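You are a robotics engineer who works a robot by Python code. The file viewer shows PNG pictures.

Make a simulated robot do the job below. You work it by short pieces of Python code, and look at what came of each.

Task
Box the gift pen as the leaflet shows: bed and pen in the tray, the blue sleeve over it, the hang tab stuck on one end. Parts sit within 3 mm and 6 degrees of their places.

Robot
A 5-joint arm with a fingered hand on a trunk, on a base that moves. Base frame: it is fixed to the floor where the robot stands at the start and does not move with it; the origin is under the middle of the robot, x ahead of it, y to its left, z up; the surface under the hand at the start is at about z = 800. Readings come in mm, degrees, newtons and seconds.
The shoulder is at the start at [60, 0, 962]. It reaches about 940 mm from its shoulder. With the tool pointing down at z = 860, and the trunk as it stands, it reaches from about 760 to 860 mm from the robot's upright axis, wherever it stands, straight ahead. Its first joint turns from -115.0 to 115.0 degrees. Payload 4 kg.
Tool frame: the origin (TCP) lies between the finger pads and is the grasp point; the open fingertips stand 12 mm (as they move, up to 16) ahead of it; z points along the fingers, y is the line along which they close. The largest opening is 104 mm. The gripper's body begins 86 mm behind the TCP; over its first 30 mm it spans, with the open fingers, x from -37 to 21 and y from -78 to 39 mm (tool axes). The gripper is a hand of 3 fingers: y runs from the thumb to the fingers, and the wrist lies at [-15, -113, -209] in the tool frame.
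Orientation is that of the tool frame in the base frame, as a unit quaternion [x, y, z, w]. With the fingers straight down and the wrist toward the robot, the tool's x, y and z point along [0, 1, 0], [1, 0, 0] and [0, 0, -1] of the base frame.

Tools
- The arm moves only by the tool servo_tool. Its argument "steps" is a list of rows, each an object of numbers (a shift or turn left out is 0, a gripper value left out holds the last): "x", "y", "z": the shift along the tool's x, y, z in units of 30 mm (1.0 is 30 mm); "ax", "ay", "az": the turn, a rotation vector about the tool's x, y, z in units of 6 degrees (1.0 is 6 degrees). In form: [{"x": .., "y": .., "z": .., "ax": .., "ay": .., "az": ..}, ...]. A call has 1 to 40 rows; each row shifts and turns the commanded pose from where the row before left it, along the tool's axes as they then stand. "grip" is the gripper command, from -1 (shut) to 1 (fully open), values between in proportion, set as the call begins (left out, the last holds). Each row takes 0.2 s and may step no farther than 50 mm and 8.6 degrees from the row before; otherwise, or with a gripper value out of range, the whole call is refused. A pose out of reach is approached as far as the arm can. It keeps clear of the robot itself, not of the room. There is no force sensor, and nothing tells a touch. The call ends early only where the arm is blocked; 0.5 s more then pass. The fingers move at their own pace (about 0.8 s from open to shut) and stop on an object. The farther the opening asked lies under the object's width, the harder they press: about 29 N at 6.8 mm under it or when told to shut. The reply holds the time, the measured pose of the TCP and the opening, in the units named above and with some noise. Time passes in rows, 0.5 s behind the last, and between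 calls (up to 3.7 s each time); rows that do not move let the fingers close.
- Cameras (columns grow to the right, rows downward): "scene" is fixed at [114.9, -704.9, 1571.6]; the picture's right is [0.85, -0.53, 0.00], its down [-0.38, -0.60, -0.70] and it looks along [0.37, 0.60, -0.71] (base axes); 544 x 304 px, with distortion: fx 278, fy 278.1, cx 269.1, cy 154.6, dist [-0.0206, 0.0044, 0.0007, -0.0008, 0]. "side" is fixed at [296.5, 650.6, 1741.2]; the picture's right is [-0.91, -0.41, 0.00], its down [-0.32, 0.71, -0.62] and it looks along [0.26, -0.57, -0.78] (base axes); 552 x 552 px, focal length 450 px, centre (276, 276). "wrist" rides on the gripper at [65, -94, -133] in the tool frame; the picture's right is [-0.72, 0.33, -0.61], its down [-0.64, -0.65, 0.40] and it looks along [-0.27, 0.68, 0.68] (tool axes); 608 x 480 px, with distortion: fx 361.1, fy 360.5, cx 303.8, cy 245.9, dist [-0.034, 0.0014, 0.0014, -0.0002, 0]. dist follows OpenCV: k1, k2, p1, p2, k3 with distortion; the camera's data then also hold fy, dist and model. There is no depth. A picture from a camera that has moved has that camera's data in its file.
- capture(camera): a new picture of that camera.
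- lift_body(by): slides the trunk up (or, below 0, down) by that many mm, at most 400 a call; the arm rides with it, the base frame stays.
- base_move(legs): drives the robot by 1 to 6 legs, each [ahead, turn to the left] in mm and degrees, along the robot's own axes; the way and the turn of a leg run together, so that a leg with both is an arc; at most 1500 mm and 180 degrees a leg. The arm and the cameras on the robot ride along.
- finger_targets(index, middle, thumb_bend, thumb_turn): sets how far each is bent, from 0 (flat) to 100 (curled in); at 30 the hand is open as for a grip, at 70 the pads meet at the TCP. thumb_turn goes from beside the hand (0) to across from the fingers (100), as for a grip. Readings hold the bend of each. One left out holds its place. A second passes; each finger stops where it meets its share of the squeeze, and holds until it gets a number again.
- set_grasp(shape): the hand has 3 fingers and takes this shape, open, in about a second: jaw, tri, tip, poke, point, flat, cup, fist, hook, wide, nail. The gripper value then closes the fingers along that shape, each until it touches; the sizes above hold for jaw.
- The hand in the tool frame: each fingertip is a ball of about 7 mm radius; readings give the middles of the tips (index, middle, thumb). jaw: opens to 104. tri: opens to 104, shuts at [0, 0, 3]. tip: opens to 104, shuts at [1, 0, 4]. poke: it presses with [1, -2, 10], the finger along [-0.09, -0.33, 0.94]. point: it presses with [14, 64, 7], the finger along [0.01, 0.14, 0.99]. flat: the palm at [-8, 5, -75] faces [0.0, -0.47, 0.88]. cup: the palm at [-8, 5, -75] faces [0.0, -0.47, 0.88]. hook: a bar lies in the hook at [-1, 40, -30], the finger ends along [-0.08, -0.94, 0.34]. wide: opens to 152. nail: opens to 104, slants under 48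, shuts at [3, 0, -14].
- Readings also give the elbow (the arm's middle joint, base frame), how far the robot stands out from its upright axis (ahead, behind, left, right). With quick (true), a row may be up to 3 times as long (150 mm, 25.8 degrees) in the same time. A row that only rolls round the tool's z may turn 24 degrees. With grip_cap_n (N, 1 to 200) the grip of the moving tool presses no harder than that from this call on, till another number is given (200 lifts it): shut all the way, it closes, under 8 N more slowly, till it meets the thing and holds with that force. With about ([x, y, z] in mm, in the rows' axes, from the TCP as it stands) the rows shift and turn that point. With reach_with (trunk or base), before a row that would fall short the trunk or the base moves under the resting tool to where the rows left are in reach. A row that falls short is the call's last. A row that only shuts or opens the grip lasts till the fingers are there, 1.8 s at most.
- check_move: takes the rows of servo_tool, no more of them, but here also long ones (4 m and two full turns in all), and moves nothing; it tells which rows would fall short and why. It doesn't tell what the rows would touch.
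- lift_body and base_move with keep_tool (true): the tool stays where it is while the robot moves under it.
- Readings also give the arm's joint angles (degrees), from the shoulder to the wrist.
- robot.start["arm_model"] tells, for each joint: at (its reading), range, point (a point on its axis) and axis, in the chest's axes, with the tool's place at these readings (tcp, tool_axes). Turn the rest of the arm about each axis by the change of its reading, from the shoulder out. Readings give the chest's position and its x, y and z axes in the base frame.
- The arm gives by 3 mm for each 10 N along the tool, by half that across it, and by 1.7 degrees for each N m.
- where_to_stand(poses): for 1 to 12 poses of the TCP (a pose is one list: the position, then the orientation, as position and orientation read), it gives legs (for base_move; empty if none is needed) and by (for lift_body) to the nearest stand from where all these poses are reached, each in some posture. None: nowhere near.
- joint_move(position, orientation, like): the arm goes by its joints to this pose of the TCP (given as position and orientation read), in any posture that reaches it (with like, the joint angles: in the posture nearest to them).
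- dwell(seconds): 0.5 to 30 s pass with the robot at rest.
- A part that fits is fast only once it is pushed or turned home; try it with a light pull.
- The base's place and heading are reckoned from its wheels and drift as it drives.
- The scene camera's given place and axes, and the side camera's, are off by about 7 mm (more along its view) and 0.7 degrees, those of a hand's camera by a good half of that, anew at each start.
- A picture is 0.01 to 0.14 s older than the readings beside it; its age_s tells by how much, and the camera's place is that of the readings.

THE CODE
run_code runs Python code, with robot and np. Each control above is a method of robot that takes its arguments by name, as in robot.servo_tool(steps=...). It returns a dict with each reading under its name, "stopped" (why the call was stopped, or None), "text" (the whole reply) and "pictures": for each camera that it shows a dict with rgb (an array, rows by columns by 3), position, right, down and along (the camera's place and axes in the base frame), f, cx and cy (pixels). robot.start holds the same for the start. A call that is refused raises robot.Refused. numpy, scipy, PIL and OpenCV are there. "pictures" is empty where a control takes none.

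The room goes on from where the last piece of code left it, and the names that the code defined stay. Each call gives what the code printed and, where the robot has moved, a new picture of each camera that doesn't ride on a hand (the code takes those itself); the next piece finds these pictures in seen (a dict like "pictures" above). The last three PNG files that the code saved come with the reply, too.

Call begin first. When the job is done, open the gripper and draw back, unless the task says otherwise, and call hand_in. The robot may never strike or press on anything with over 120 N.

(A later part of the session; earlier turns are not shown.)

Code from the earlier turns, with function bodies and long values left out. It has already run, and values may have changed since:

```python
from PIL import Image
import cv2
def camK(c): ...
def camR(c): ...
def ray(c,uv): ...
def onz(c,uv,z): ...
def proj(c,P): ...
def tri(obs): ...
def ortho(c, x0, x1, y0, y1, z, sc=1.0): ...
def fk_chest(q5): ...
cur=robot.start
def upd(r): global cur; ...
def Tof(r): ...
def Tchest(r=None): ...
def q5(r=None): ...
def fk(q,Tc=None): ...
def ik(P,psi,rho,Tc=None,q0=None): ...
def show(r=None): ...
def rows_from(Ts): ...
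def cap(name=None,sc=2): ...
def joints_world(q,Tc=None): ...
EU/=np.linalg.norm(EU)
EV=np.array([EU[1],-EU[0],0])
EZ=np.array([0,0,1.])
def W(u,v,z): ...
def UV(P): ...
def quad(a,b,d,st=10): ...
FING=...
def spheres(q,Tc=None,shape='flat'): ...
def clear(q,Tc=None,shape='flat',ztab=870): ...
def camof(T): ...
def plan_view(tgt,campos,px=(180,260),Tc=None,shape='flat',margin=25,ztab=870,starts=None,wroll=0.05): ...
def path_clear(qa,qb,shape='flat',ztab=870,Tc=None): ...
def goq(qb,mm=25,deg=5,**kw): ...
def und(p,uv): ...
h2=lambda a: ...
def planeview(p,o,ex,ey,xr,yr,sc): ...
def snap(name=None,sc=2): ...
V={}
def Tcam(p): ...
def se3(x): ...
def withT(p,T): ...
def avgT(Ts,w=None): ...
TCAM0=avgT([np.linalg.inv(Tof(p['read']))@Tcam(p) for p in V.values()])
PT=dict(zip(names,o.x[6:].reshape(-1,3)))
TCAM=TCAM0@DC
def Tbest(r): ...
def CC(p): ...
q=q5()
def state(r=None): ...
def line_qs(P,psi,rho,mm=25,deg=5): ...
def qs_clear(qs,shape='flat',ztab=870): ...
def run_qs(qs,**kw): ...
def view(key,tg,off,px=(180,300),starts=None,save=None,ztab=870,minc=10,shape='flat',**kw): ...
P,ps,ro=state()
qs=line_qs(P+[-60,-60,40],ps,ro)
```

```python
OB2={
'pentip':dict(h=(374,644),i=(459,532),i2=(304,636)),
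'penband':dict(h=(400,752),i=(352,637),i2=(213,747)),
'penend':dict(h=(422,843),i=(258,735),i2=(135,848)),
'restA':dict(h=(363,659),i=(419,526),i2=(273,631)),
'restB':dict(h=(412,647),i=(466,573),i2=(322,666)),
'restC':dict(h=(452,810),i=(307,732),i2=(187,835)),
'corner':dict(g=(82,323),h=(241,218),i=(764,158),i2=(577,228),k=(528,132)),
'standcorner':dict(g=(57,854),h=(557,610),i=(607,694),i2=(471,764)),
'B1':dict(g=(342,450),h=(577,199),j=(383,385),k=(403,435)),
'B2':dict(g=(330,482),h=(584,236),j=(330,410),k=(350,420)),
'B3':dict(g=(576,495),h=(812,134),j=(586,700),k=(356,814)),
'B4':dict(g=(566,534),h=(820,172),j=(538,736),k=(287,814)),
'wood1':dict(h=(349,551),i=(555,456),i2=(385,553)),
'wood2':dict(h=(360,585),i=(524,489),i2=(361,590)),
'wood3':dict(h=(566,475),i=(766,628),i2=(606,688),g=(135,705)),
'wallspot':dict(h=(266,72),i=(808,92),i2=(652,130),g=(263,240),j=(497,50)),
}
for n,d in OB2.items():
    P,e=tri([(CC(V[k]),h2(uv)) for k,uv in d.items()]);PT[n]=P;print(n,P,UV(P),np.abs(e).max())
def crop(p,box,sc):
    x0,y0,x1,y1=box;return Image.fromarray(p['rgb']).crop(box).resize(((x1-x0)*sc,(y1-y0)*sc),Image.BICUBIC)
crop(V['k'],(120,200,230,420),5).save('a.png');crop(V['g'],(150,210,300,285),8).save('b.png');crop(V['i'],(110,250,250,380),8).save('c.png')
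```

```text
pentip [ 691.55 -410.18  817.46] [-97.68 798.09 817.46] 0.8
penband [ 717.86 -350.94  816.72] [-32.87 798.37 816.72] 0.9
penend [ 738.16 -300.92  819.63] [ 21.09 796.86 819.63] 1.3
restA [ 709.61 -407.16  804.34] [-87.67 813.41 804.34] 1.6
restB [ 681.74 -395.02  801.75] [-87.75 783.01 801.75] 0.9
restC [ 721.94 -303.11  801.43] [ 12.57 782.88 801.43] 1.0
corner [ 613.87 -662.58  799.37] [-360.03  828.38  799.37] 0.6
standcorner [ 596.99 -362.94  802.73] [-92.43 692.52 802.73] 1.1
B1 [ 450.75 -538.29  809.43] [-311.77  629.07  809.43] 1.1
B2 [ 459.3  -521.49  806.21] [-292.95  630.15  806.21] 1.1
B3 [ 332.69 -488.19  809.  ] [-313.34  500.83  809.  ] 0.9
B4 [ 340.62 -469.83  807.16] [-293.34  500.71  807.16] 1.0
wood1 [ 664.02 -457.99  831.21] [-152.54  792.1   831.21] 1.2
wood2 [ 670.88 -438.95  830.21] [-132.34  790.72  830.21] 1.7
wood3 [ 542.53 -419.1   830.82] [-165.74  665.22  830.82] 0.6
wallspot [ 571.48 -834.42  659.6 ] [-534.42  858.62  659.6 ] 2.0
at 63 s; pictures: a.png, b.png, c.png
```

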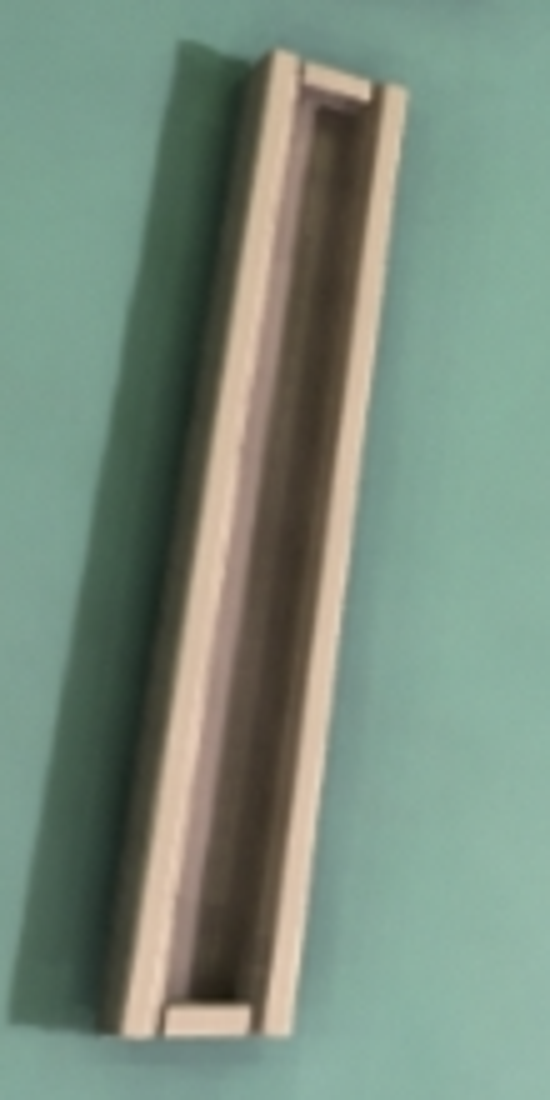

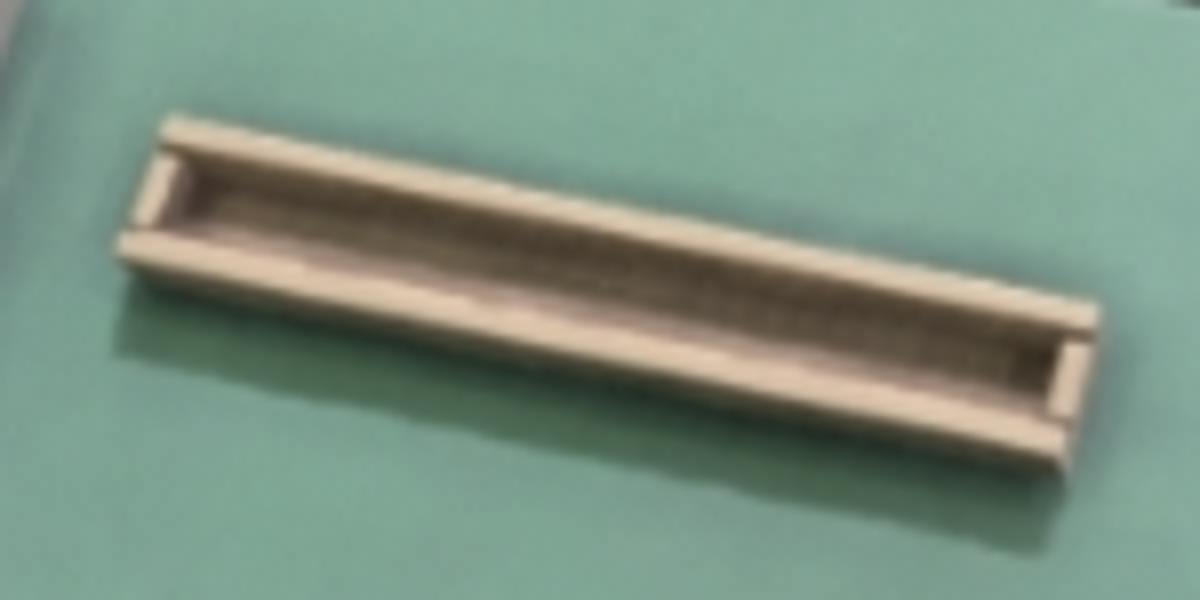

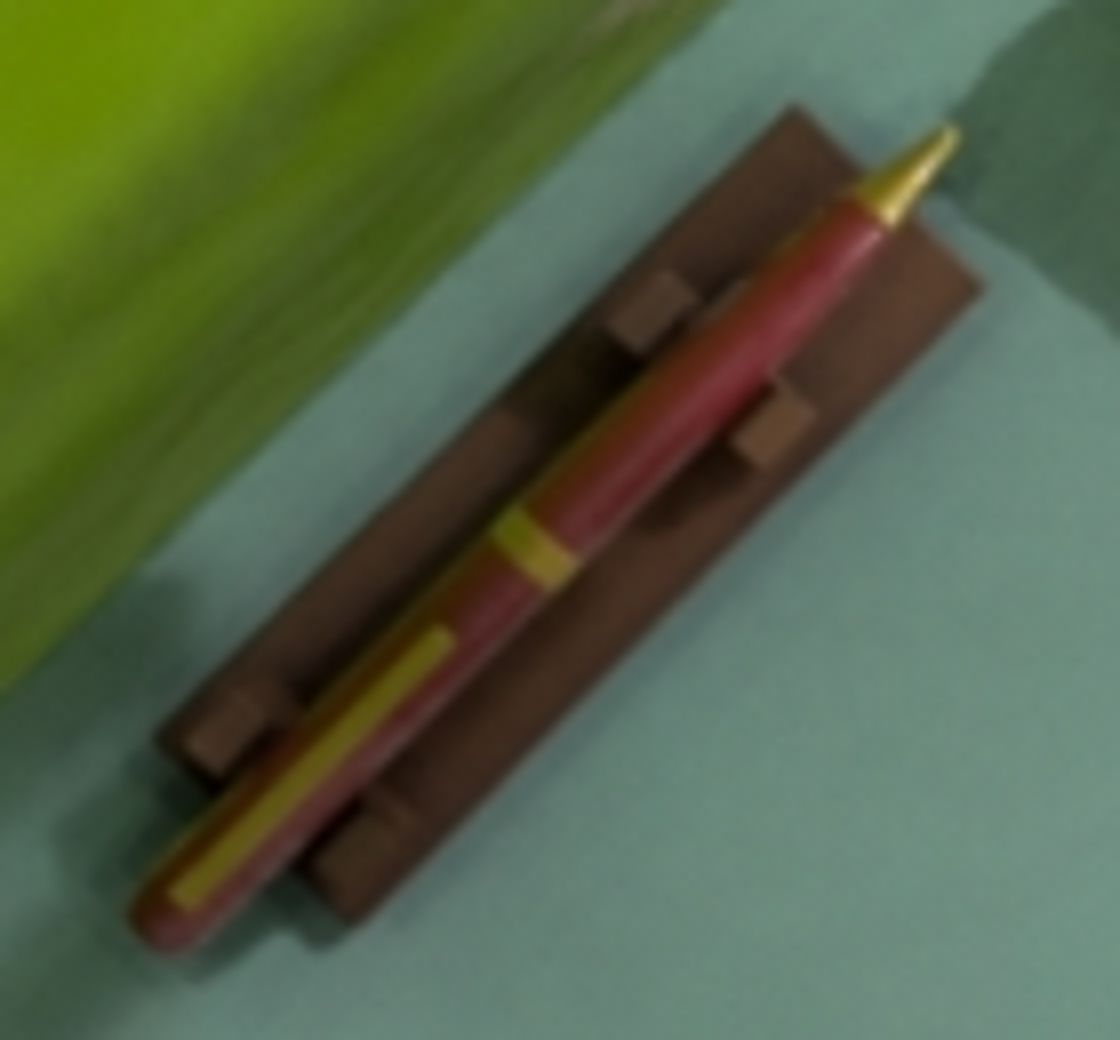

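```python
P,ps,ro=state();qs=line_qs(P+[-40,40,180],150,0);print(qs_clear(qs));run_qs(qs)
FL=[]
for a,pp,rr in [(85,150,0),(108,150,0),(108,170,70)]:
    q=q5();q[0]=a;q[3]=pp-q[1]-q[2];q[4]=rr;goq(q,mm=35);FL.append(snap())
Image.fromarray(np.hstack([p['rgb'] for p in FL])).save('a.png')
def orthoUV(c,u0,u1,v0,v1,z,sc):
    # picture: up = +v, left = +u
    U_,V_=np.meshgrid(np.arange(u1,u0,-1/sc),np.arange(v1,v0,-1/sc))
    Pw=U_.ravel()[:,None]*EU+V_.ravel()[:,None]*EV+z*EZ
    Q=(Pw-c['position'])@camR(c);bad=(Q[:,2]<0.5*np.linalg.norm(Q,axis=1))
    uv=proj(c,Pw);uv[bad]=-10;uv=uv.reshape(U_.shape+(2,)).astype(np.float32)
    return cv2.remap(c['rgb'],uv[...,0],uv[...,1],cv2.INTER_CUBIC)
def grid(im,u0,u1,v0,v1,sc,st):
    im=im.copy()
    for u in range(int(np.ceil(u0/st))*st,u1,st):
        x=int((u1-u)*sc);cv2.line(im,(x,0),(x,im.shape[0]),(255,255,0),1);cv2.putText(im,str(u),(x+2,12),0,0.4,(255,0,0),1)
    for v in range(int(np.ceil(v0/st))*st,v1,st):
        y=int((v1-v)*sc);cv2.line(im,(0,y),(im.shape[1],y),(255,255,0),1);cv2.putText(im,str(v),(0,y-2),0,0.4,(255,0,0),1)
    return im
B=(-1800,1000,-1000,1000)
ims=[grid(orthoUV(x,*B,0,0.27),*B,0.27,200) for x in [CC(V['g']),CC(FL[1]),CC(FL[2]),seen['side']]]
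Image.fromarray(np.vstack([np.hstack(ims[:2]),np.hstack(ims[2:])])).save('b.png')
show();print(cur['stands out'])
```

```text
{'l2': 146, 'l1': 576, 'wallb': 206, 'walll': 776, 'press': 113, 'table': 40}
t 75.3 P [-58.3, -490.8, 1073.2] q [107.9  15.2 101.2  53.6  70.1] psi 170.0 gap 96.3 base [0.6, 1.9, 0.1] chest [-0.1, -0.2, 1110.4]
[286.0, 286.0, 326.0, 543.0]
at 75 s; pictures: scene, side, a.png, b.png
```

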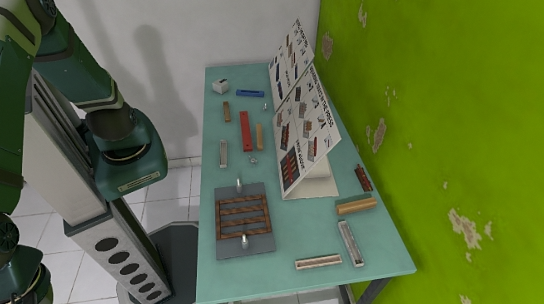

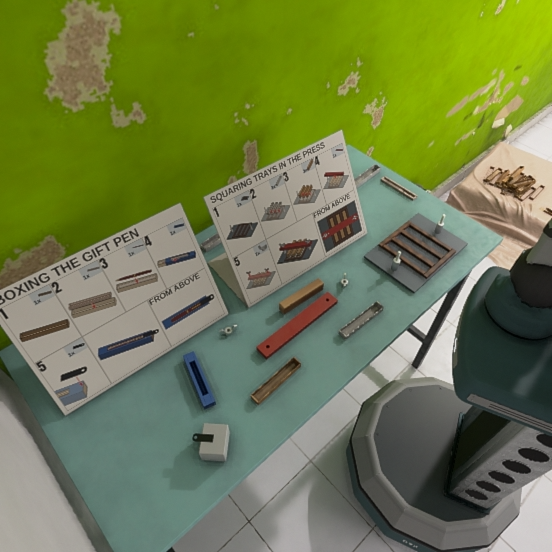

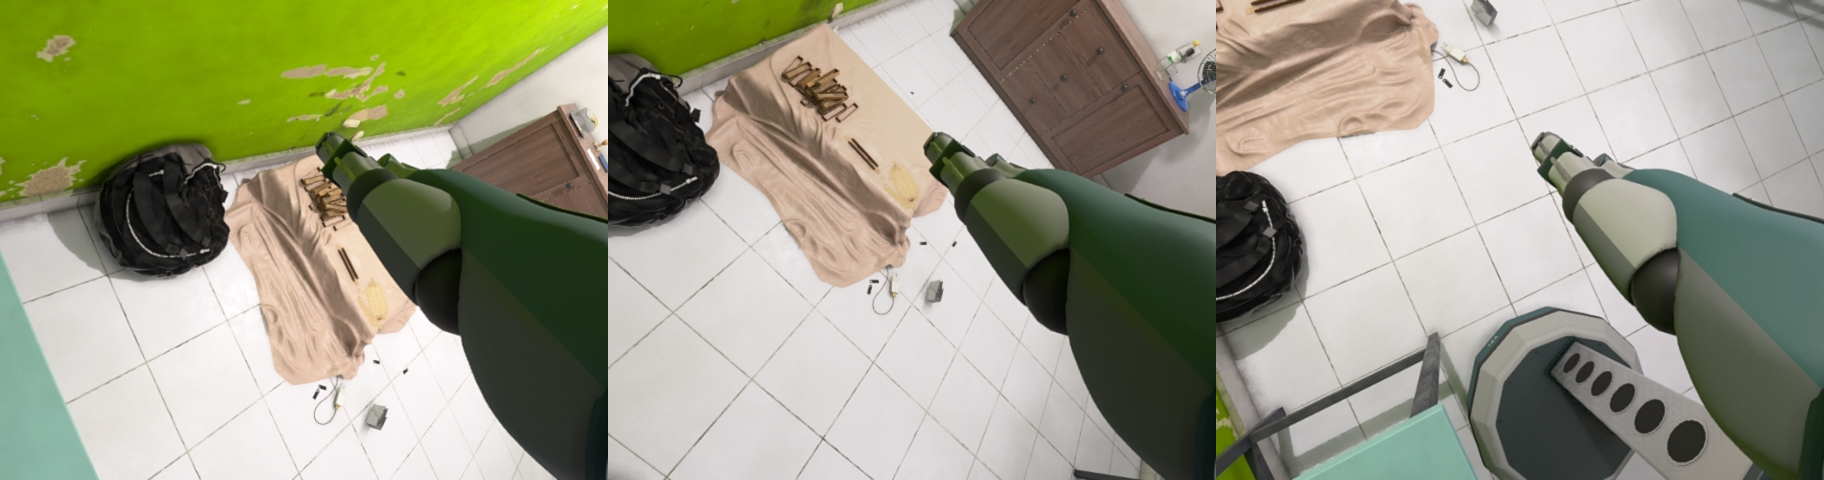

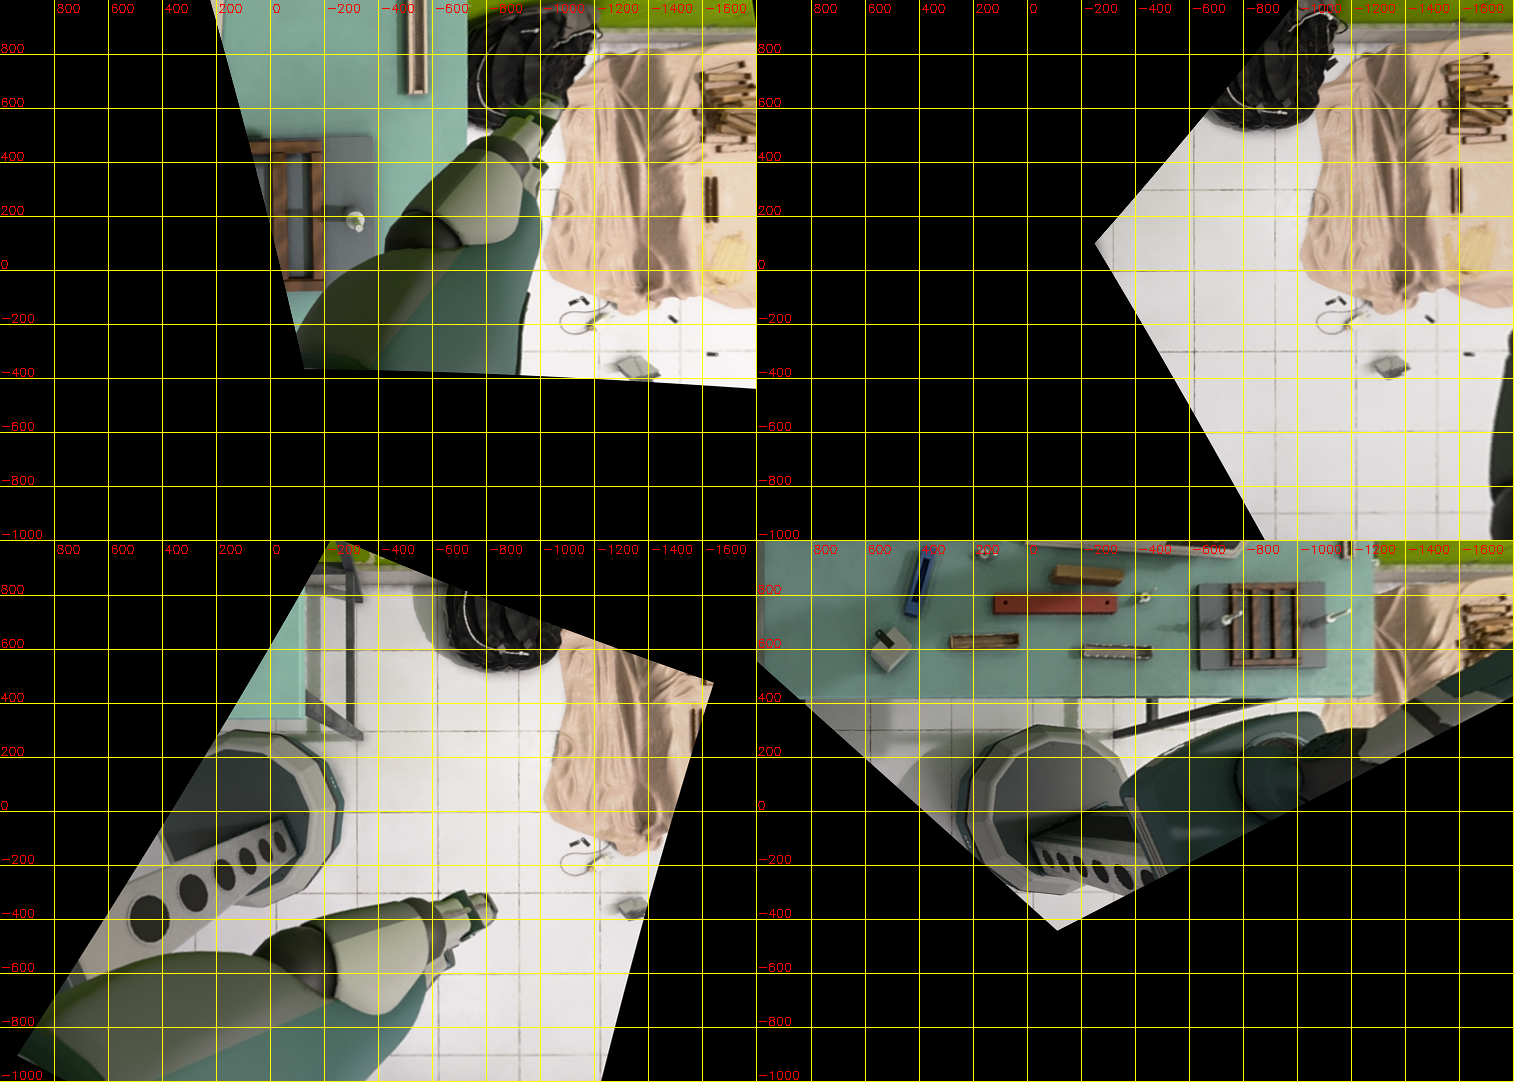

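```python
FING['poke']=[((0,25,-55),25),((2,10,-25),14),((2,0,3),8),((0,-20,-55),30)]
FING['pinch']=[((0,30,-55),25),((0,25,-25),16),((0,15,0),10),((0,-35,-55),24),((0,-25,-20),14),((0,-15,2),10)]
def gop(P,psi=143,rho=0,mm=25,deg=5,shape='pinch',ztab=None,minc=8,**kw):
    qs=line_qs(P,psi,rho,mm,deg);pc=qs_clear(qs,shape,ztab or 700)
    if min(pc.values())<minc: raise Exception('not clear %s'%pc)
    return run_qs(qs,**kw)
def settle(s=0.6):
    upd(robot.dwell(seconds=s));return Tbest(cur)
q=q5();q[0]=58;q[3]=143-q[1]-q[2];q[4]=0;print(path_clear(q5(),q));goq(q,mm=35)
upd(robot.set_grasp(shape='poke'));print(cur['bend'],cur['fingertips'])
gop(W(-335,610,880),ztab=840)
p=snap('a.png');show();print(UV(Tbest(cur)[:3,3]),cur['bend'],cur['fingertips'])
```

```text
{'l2': 194, 'l1': 565, 'wallb': 218, 'walll': 776, 'press': 245, 'table': 218}
[65.0, 92.0, 100.0, 94.0] [[0.6, 7.8, 5.2], [-9.1, -3.4, -45.3], [11.5, 1.6, -39.7]]
t 84.8 P [423.0, -549.1, 881.0] q [57.9 46.1 89.9  7.   0. ] psi 143.0 gap 0.0 base [0.6, 1.9, 0.1] chest [0.0, -0.2, 1110.4]
[-332.94  607.47  880.67] [71.0, 93.0, 100.0, 100.0] [[2.1, 0.2, 2.8], [-8.5, -3.3, -46.7], [5.4, -2.6, -41.1]]
at 85 s; pictures: scene, side, a.png
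```

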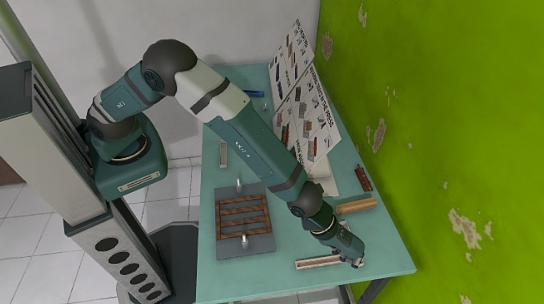

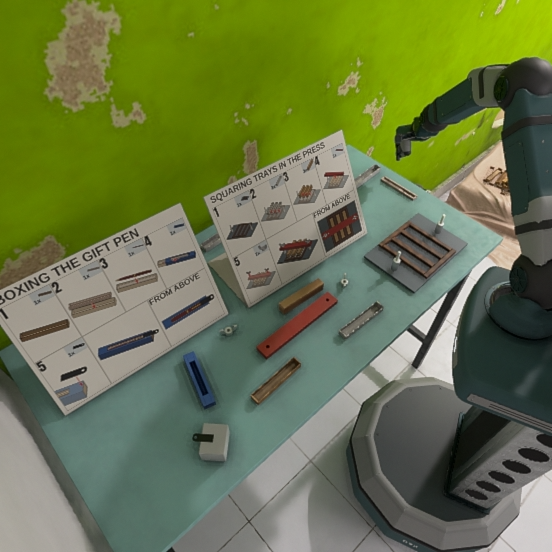

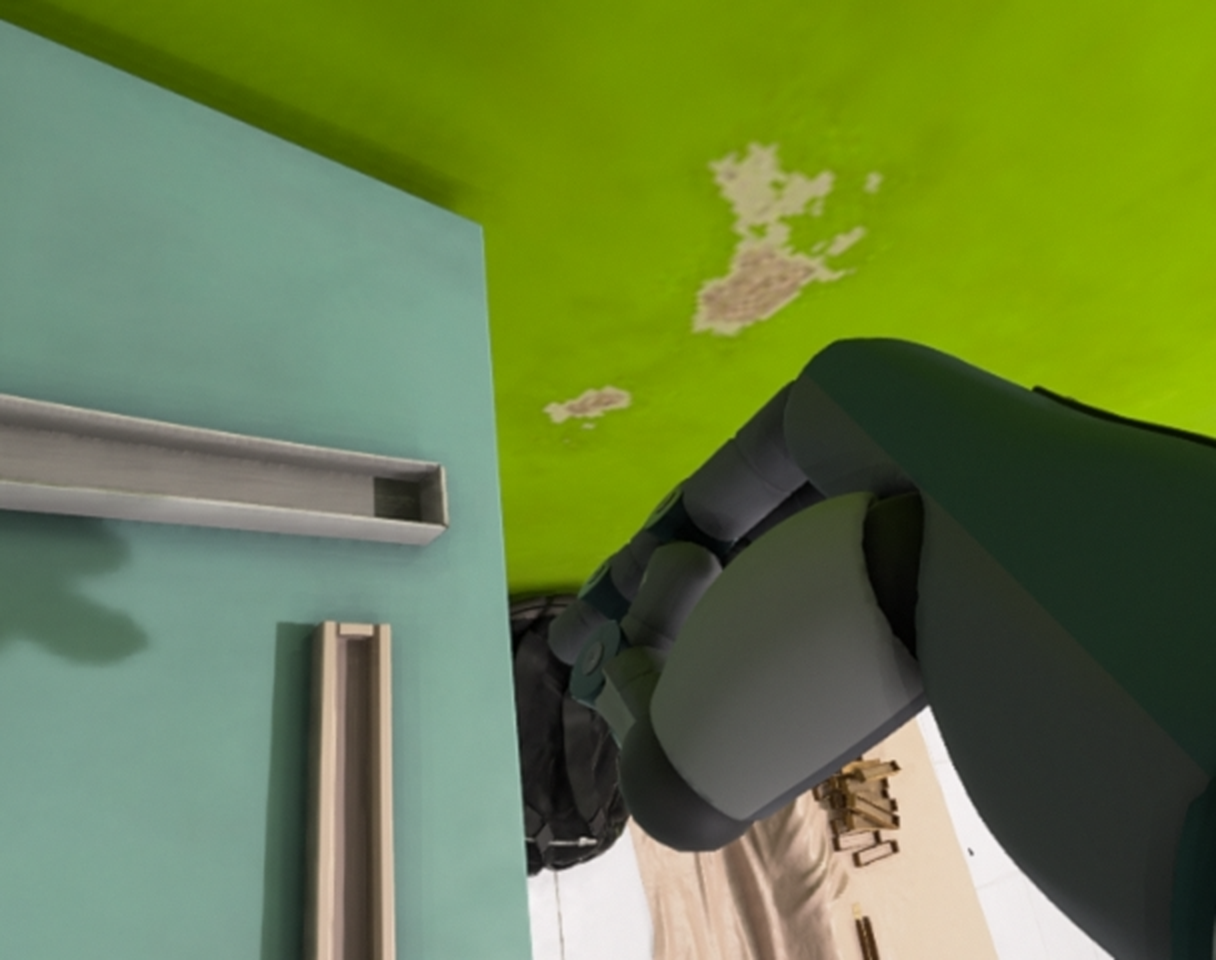

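```python
V['m']=p
cT=withT(p,TCAM);print(proj(cT,[cur['fingertips'][0]])*2+.5, proj(withT(p,TCAM0),[cur['fingertips'][0]])*2+.5)
print(UV(onz(CC(p),h2([(324,622),(390,624),(447,527),(483,226),(530,958)]),808)))
def rel(d,dpsi=0,drho=0,mm=10,deg=3,**kw):
    q=q5();return gop(fk(q)[:3,3]+np.array(d,float),q[1:4].sum()+dpsi,q[4]+drho,mm=mm,deg=deg,**kw)
def goto(P,psi=143,rho=0,mm=15,tol=0.5,it=2,**kw):
    P=np.array(P,float)
    for i in range(it+1):
        q=q5();e=P-Tbest(cur)[:3,3]
        if i and np.linalg.norm(e)<tol and abs(psi-q[1:4].sum())<0.35 and abs(rho-q[4])<0.35: break
        r=gop(fk(q)[:3,3]+e,psi,rho,mm=mm,**kw)
        if r['stopped']: break
        settle(0.5)
    return Tbest(cur)
goto(W(-336,610,815));show()
for i in range(9):
    rel([0,0,-1]);T=settle(0.5);print(i,cur['position'],fk(q5())[:3,3],cur['fingertips'][0],cur['bend'])
    if i>2 and abs(T[2,3]-zl)<0.3 and T[2,3]<811: break
    zl=T[2,3]
```

```text
[[578.37 636.53]] [[579.51 630.66]]
[[-292.48  629.46  808.  ]
 [-312.69  630.2   808.  ]
 [-333.25  665.99  808.  ]
 [-355.74  818.41  808.  ]
 [-354.82  532.97  808.  ]]
t 88.6 P [423.4, -552.1, 815.9] q [58.  54.1 87.2  1.6 -0.1] psi 142.9 gap 0.0 base [0.6, 1.9, 0.1] chest [0.0, -0.2, 1110.4]
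0 [422.7, -554.5, 815.0] [ 422.58 -554.38  815.56] [2.1, 0.2, 2.8] [71.0, 93.0, 100.0, 100.0]
1 [422.7, -554.2, 814.7] [ 422.65 -554.5   814.08] [2.1, 0.2, 2.8] [71.0, 93.0, 100.0, 100.0]
2 [422.3, -553.9, 812.9] [ 421.87 -553.24  811.34] [2.1, 0.2, 2.8] [71.0, 93.0, 100.0, 100.0]
3 [421.4, -553.4, 811.8] [ 421.76 -553.18  811.08] [3.5, -1.4, 2.8] [71.0, 93.0, 100.0, 100.0]
4 [423.1, -551.9, 810.3] [ 421.74 -553.03  810.14] [2.0, -1.0, 3.2] [71.0, 93.0, 100.0, 100.0]
5 [422.4, -553.8, 809.5] [ 422.34 -554.07  809.93] [1.5, -1.3, 2.0] [71.0, 93.0, 100.0, 100.0]
6 [423.2, -552.9, 811.0] [ 422.35 -554.06  811.04] [1.9, 0.3, 2.7] [71.0, 93.0, 100.0, 100.0]
7 [423.3, -553.0, 811.0] [ 422.47 -554.3   811.33] [2.6, 0.0, 2.8] [71.0, 93.0, 100.0, 100.0]
8 [423.8, -554.8, 810.2] [ 422.91 -555.28  810.38] [2.2, -1.6, 1.5] [72.0, 93.0, 100.0, 100.0]
at 98 s; pictures: scene, side
```

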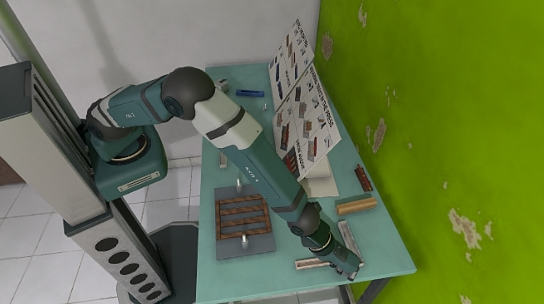

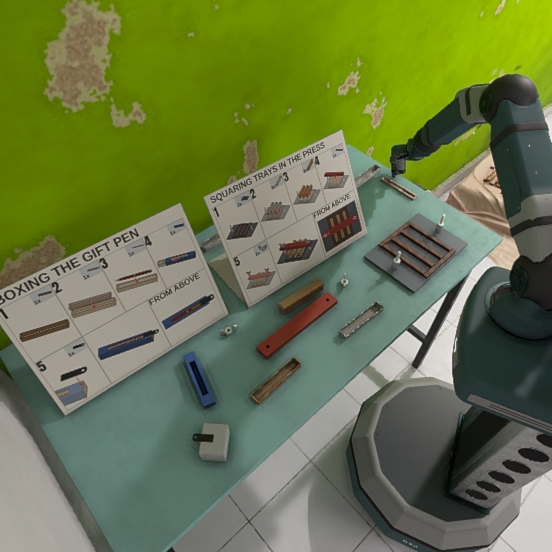

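```python
for i in range(4):
    rel([0,0,2]);T=settle(0.5);print(i,cur['position'],fk(q5())[:3,3],cur['fingertips'][0],cur['bend'])
for i in range(4):
    upd(robot.servo_tool(steps=[{}]));T=settle(0.5);print(i,cur['position'],fk(q5())[:3,3],cur['fingertips'][0],q5())
p=cap('a.png')
```

```text
0 [423.0, -552.1, 808.5] [ 422.18 -553.61  808.79] [3.4, -4.8, 0.6] [73.0, 93.0, 100.0, 100.0]
1 [421.1, -553.1, 812.2] [ 423.15 -553.08  811.88] [2.1, 0.7, 3.3] [71.0, 93.0, 100.0, 100.0]
2 [422.7, -552.2, 813.4] [ 421.72 -552.99  811.86] [3.0, -2.0, 2.2] [71.0, 93.0, 100.0, 100.0]
3 [422.0, -553.4, 815.7] [ 422.15 -553.69  814.92] [3.2, -2.1, 1.9] [71.0, 93.0, 100.0, 100.0]
0 [422.0, -553.4, 815.6] [ 422.15 -553.69  814.92] [3.9, -1.0, 3.3] [58.1 54.3 87.1  1.6 -0.1]
1 [422.0, -553.4, 815.6] [ 422.15 -553.69  814.92] [3.9, -1.0, 3.3] [58.1 54.3 87.1  1.6 -0.1]
2 [422.0, -553.4, 815.6] [ 422.15 -553.69  814.92] [3.9, -1.0, 3.3] [58.1 54.3 87.1  1.6 -0.1]
3 [422.0, -553.4, 815.6] [ 422.15 -553.69  814.92] [3.9, -1.0, 3.3] [58.1 54.3 87.1  1.6 -0.1]
at 106 s; pictures: scene, side, a.png
```

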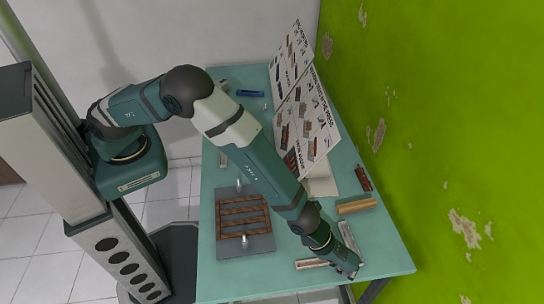

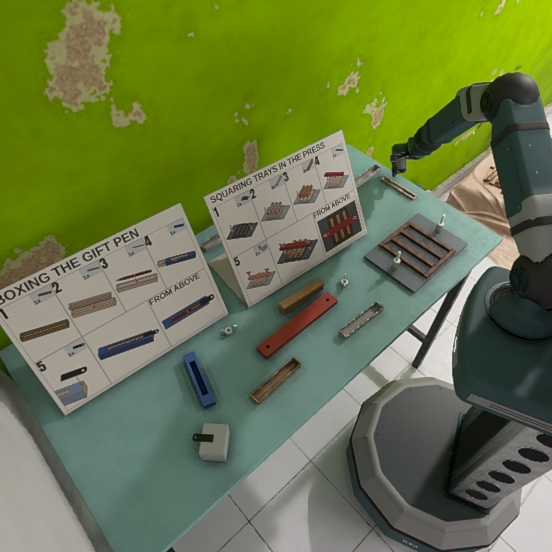

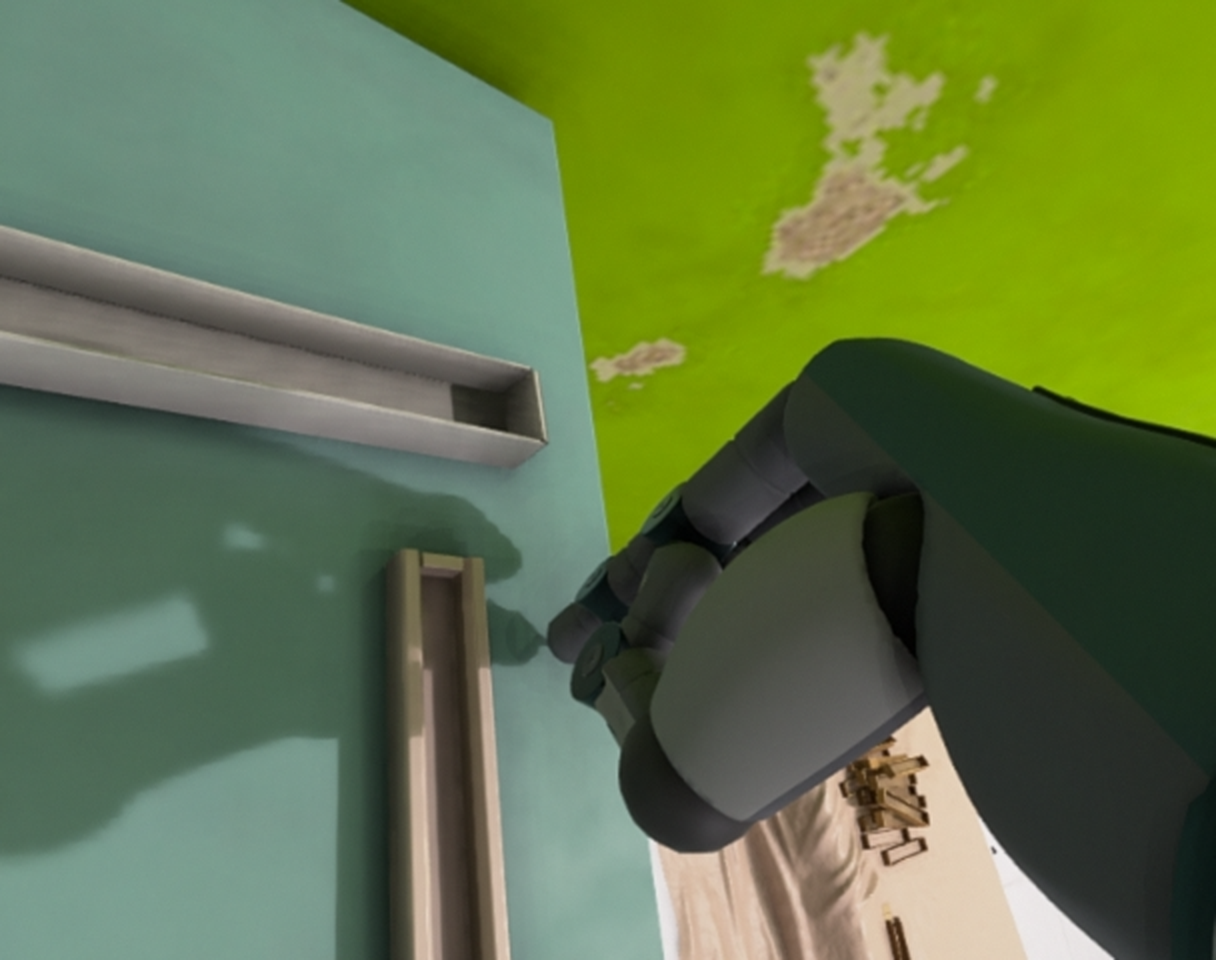

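```python
class Est: pass
S=Est()
def reset_est():
    S.ch=[Tchest(cur)];S.Tc=S.ch[0];S.n=1
    q=q5();S.P=Tbest(cur)[:3,3];S.psi=q[1:4].sum();S.rho=q[4];S.last=cur['position'];S.q=ik(S.P,S.psi,S.rho,S.Tc,q)[0]
def fuse(kmin=0.15,lim=3.5):
    if cur['position']==S.last: return
    S.last=cur['position']
    if np.linalg.norm(np.array(cur['chest position'])-S.Tc[:3,3])>2.5: print('chest moved',cur['chest position'],S.Tc[:3,3]);reset_est();return
    S.ch.append(Tchest(cur));S.Tc=avgT(S.ch)
    q=q5();Pm=avgT([Tof(cur),fk(q,S.Tc)])[:3,3];e=Pm-S.P
    if np.linalg.norm(e)>lim: print('big error',e);return e
    S.n+=1;k=max(kmin,1/S.n)
    S.P=S.P+k*e;S.psi+=k*(q[1:4].sum()-S.psi);S.rho+=k*(q[4]-S.rho);S.q=ik(S.P,S.psi,S.rho,S.Tc,q)[0]
    return e
def Tcmd(): return fk(S.q,S.Tc)
def path(wps,mm=15,deg=4,shape='pinch',ztab=700,minc=8,free=True,wait=0.5,**kw):
    # wps: list of (P,psi,rho)
    qs=[S.q];Pa,pa,ra=S.P,S.psi,S.rho
    for P,psi,rho in wps:
        P=np.array(P,float);psi=pa if psi is None else psi;rho=ra if rho is None else rho
        n=max(1,int(np.ceil(max(np.linalg.norm(P-Pa)/mm,(abs(psi-pa)+abs(rho-ra)*0.9)/deg))))
        for t in np.linspace(0,1,n+1)[1:]:
            q,ok=ik(Pa+(P-Pa)*t,pa+(psi-pa)*t,ra+(rho-ra)*t,S.Tc,qs[-1])
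            if not ok: raise Exception('ik fails %s'%q)
            qs.append(q)
        Pa,pa,ra=P,psi,rho
    pc=qs_clear(qs[1:],shape,ztab)
    if min(pc.values())<minc: raise Exception('not clear %s'%pc)
    rows=rows_from([fk(q,S.Tc) for q in qs])
    for i in range(0,len(rows),40):
        r=upd(robot.servo_tool(steps=rows[i:i+40],**kw))
        if r['stopped']: print(r['text']);reset_est();return r
    S.P,S.psi,S.rho,S.q=Pa,pa,ra,qs[-1]
    if wait:
        upd(robot.dwell(seconds=wait))
        if free: S.e=fuse()
        else: S.e=avgT([Tof(cur),fk(q5(),S.Tc)])[:3,3]-S.P
    return r
def mv(P,psi=None,rho=None,**kw): return path([(P,psi,rho)],**kw)
def dmv(d,**kw): return mv(S.P+np.array(d,float),**kw)
def shot(name=None,sc=2):
    p=cap(name,sc);p['T']=Tcmd();return withT(p,p['T']@TCAM)
reset_est();S.P=np.array([422.4,-553.6,815.0]);S.n=4;S.q=ik(S.P,S.psi,S.rho,S.Tc)[0]
def arc(th,piv=(-303,534),R=82,off=-16.75):
    t=np.radians(th);return W(piv[0]+off*np.cos(t)+R*np.sin(t),piv[1]-off*np.sin(t)+R*np.cos(t),813.0)
tipoff=Tcmd()[:3,:3]@np.array([2.3,-0.5,0])
path([(W(-330,616,813)-tipoff,143,0)]+[(arc(t)-tipoff,143,0) for t in range(0,31,3)],mm=4)
print(S.e,UV(S.P));p=shot('a.png')
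```

```text
[ 0.6  -0.25 -0.26] [-278.69  612.64  812.95]
at 112 s; pictures: scene, side, a.png
```

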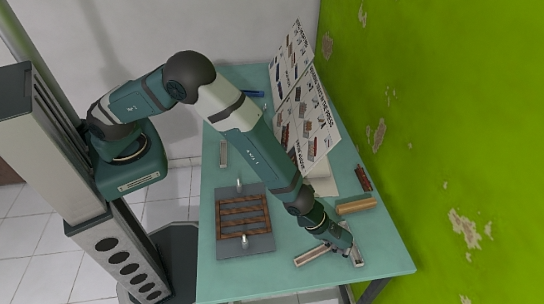

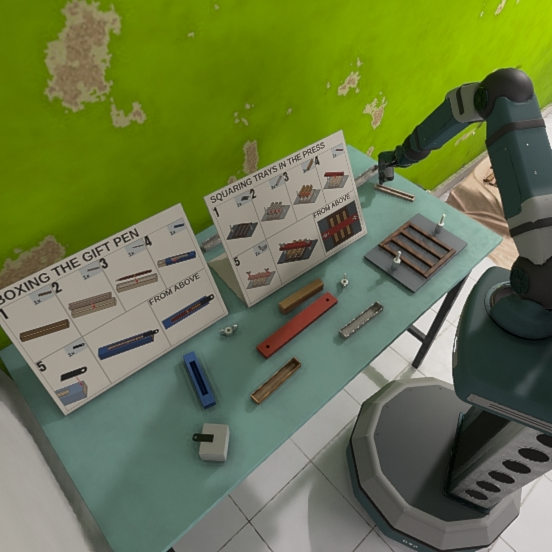

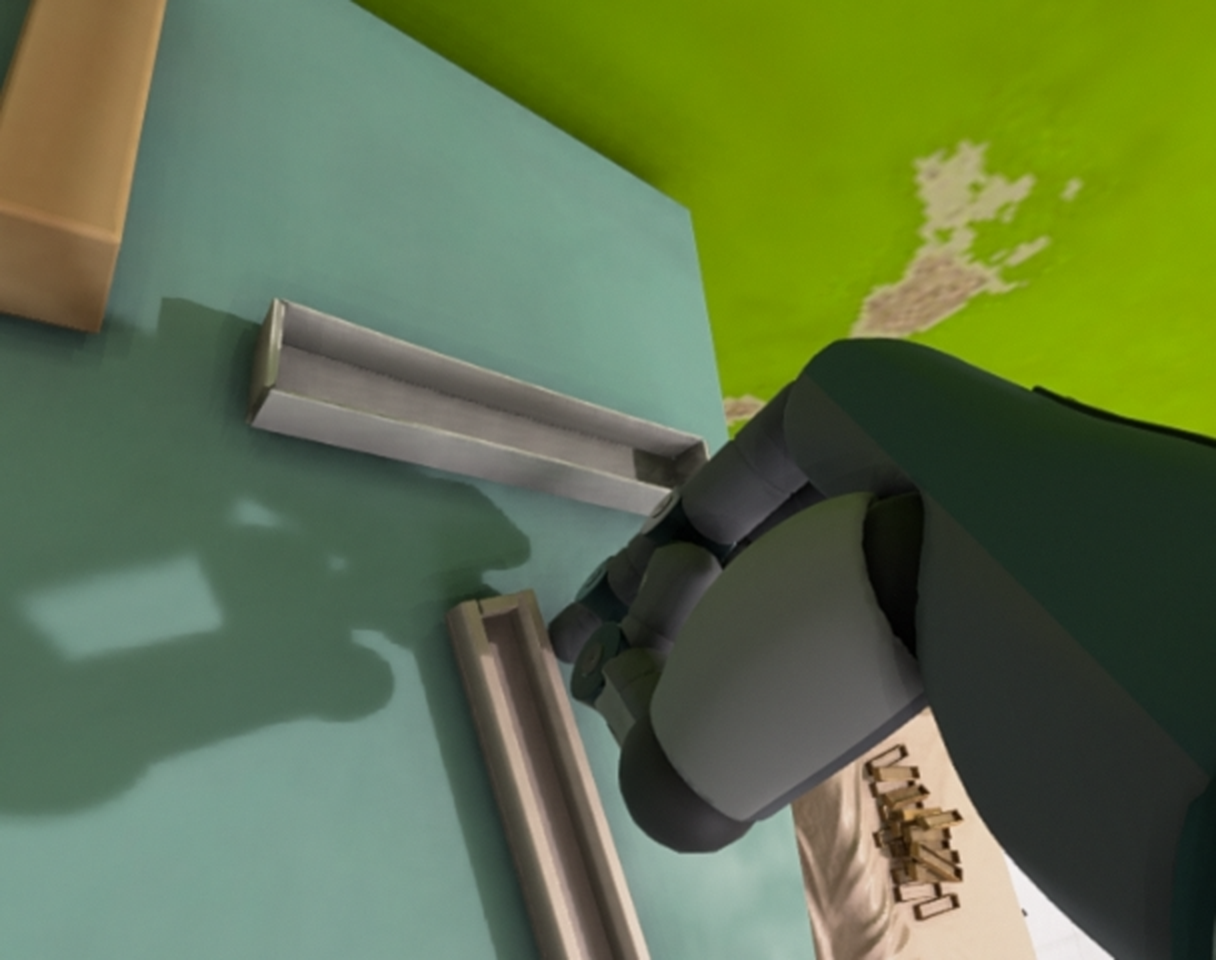

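```python
A=UV(onz(p,h2([(532,590),(649,958)]),810));print(A,np.degrees(np.arctan2(*(A[0]-A[1])[:2])))
path([(arc(t)-tipoff,143,0) for t in range(33,58,3)],mm=4)
p=shot('a.png')
path([(S.P+W(-3,5,0),None,None),(S.P+W(-3,5,50),None,None)])
upd(robot.set_grasp(shape='jaw'))
mv(W(-285,556,880))
upd(robot.servo_tool(steps=[{}]*3,grip=-0.2));settle()
p=shot('b.png');print(cur['finger_gap'],cur['fingertips'],cur['bend'])
```

```text
[[-263.78  623.73  810.  ]
 [-292.05  544.41  810.  ]] 19.617784558829083
41.1 [[6.0, 28.0, 4.2], [-11.1, 27.5, 3.8], [0.1, -28.0, 2.6]] [54.0, 54.0, 55.0, 100.0]
at 124 s; pictures: scene, side, a.png, b.png
```

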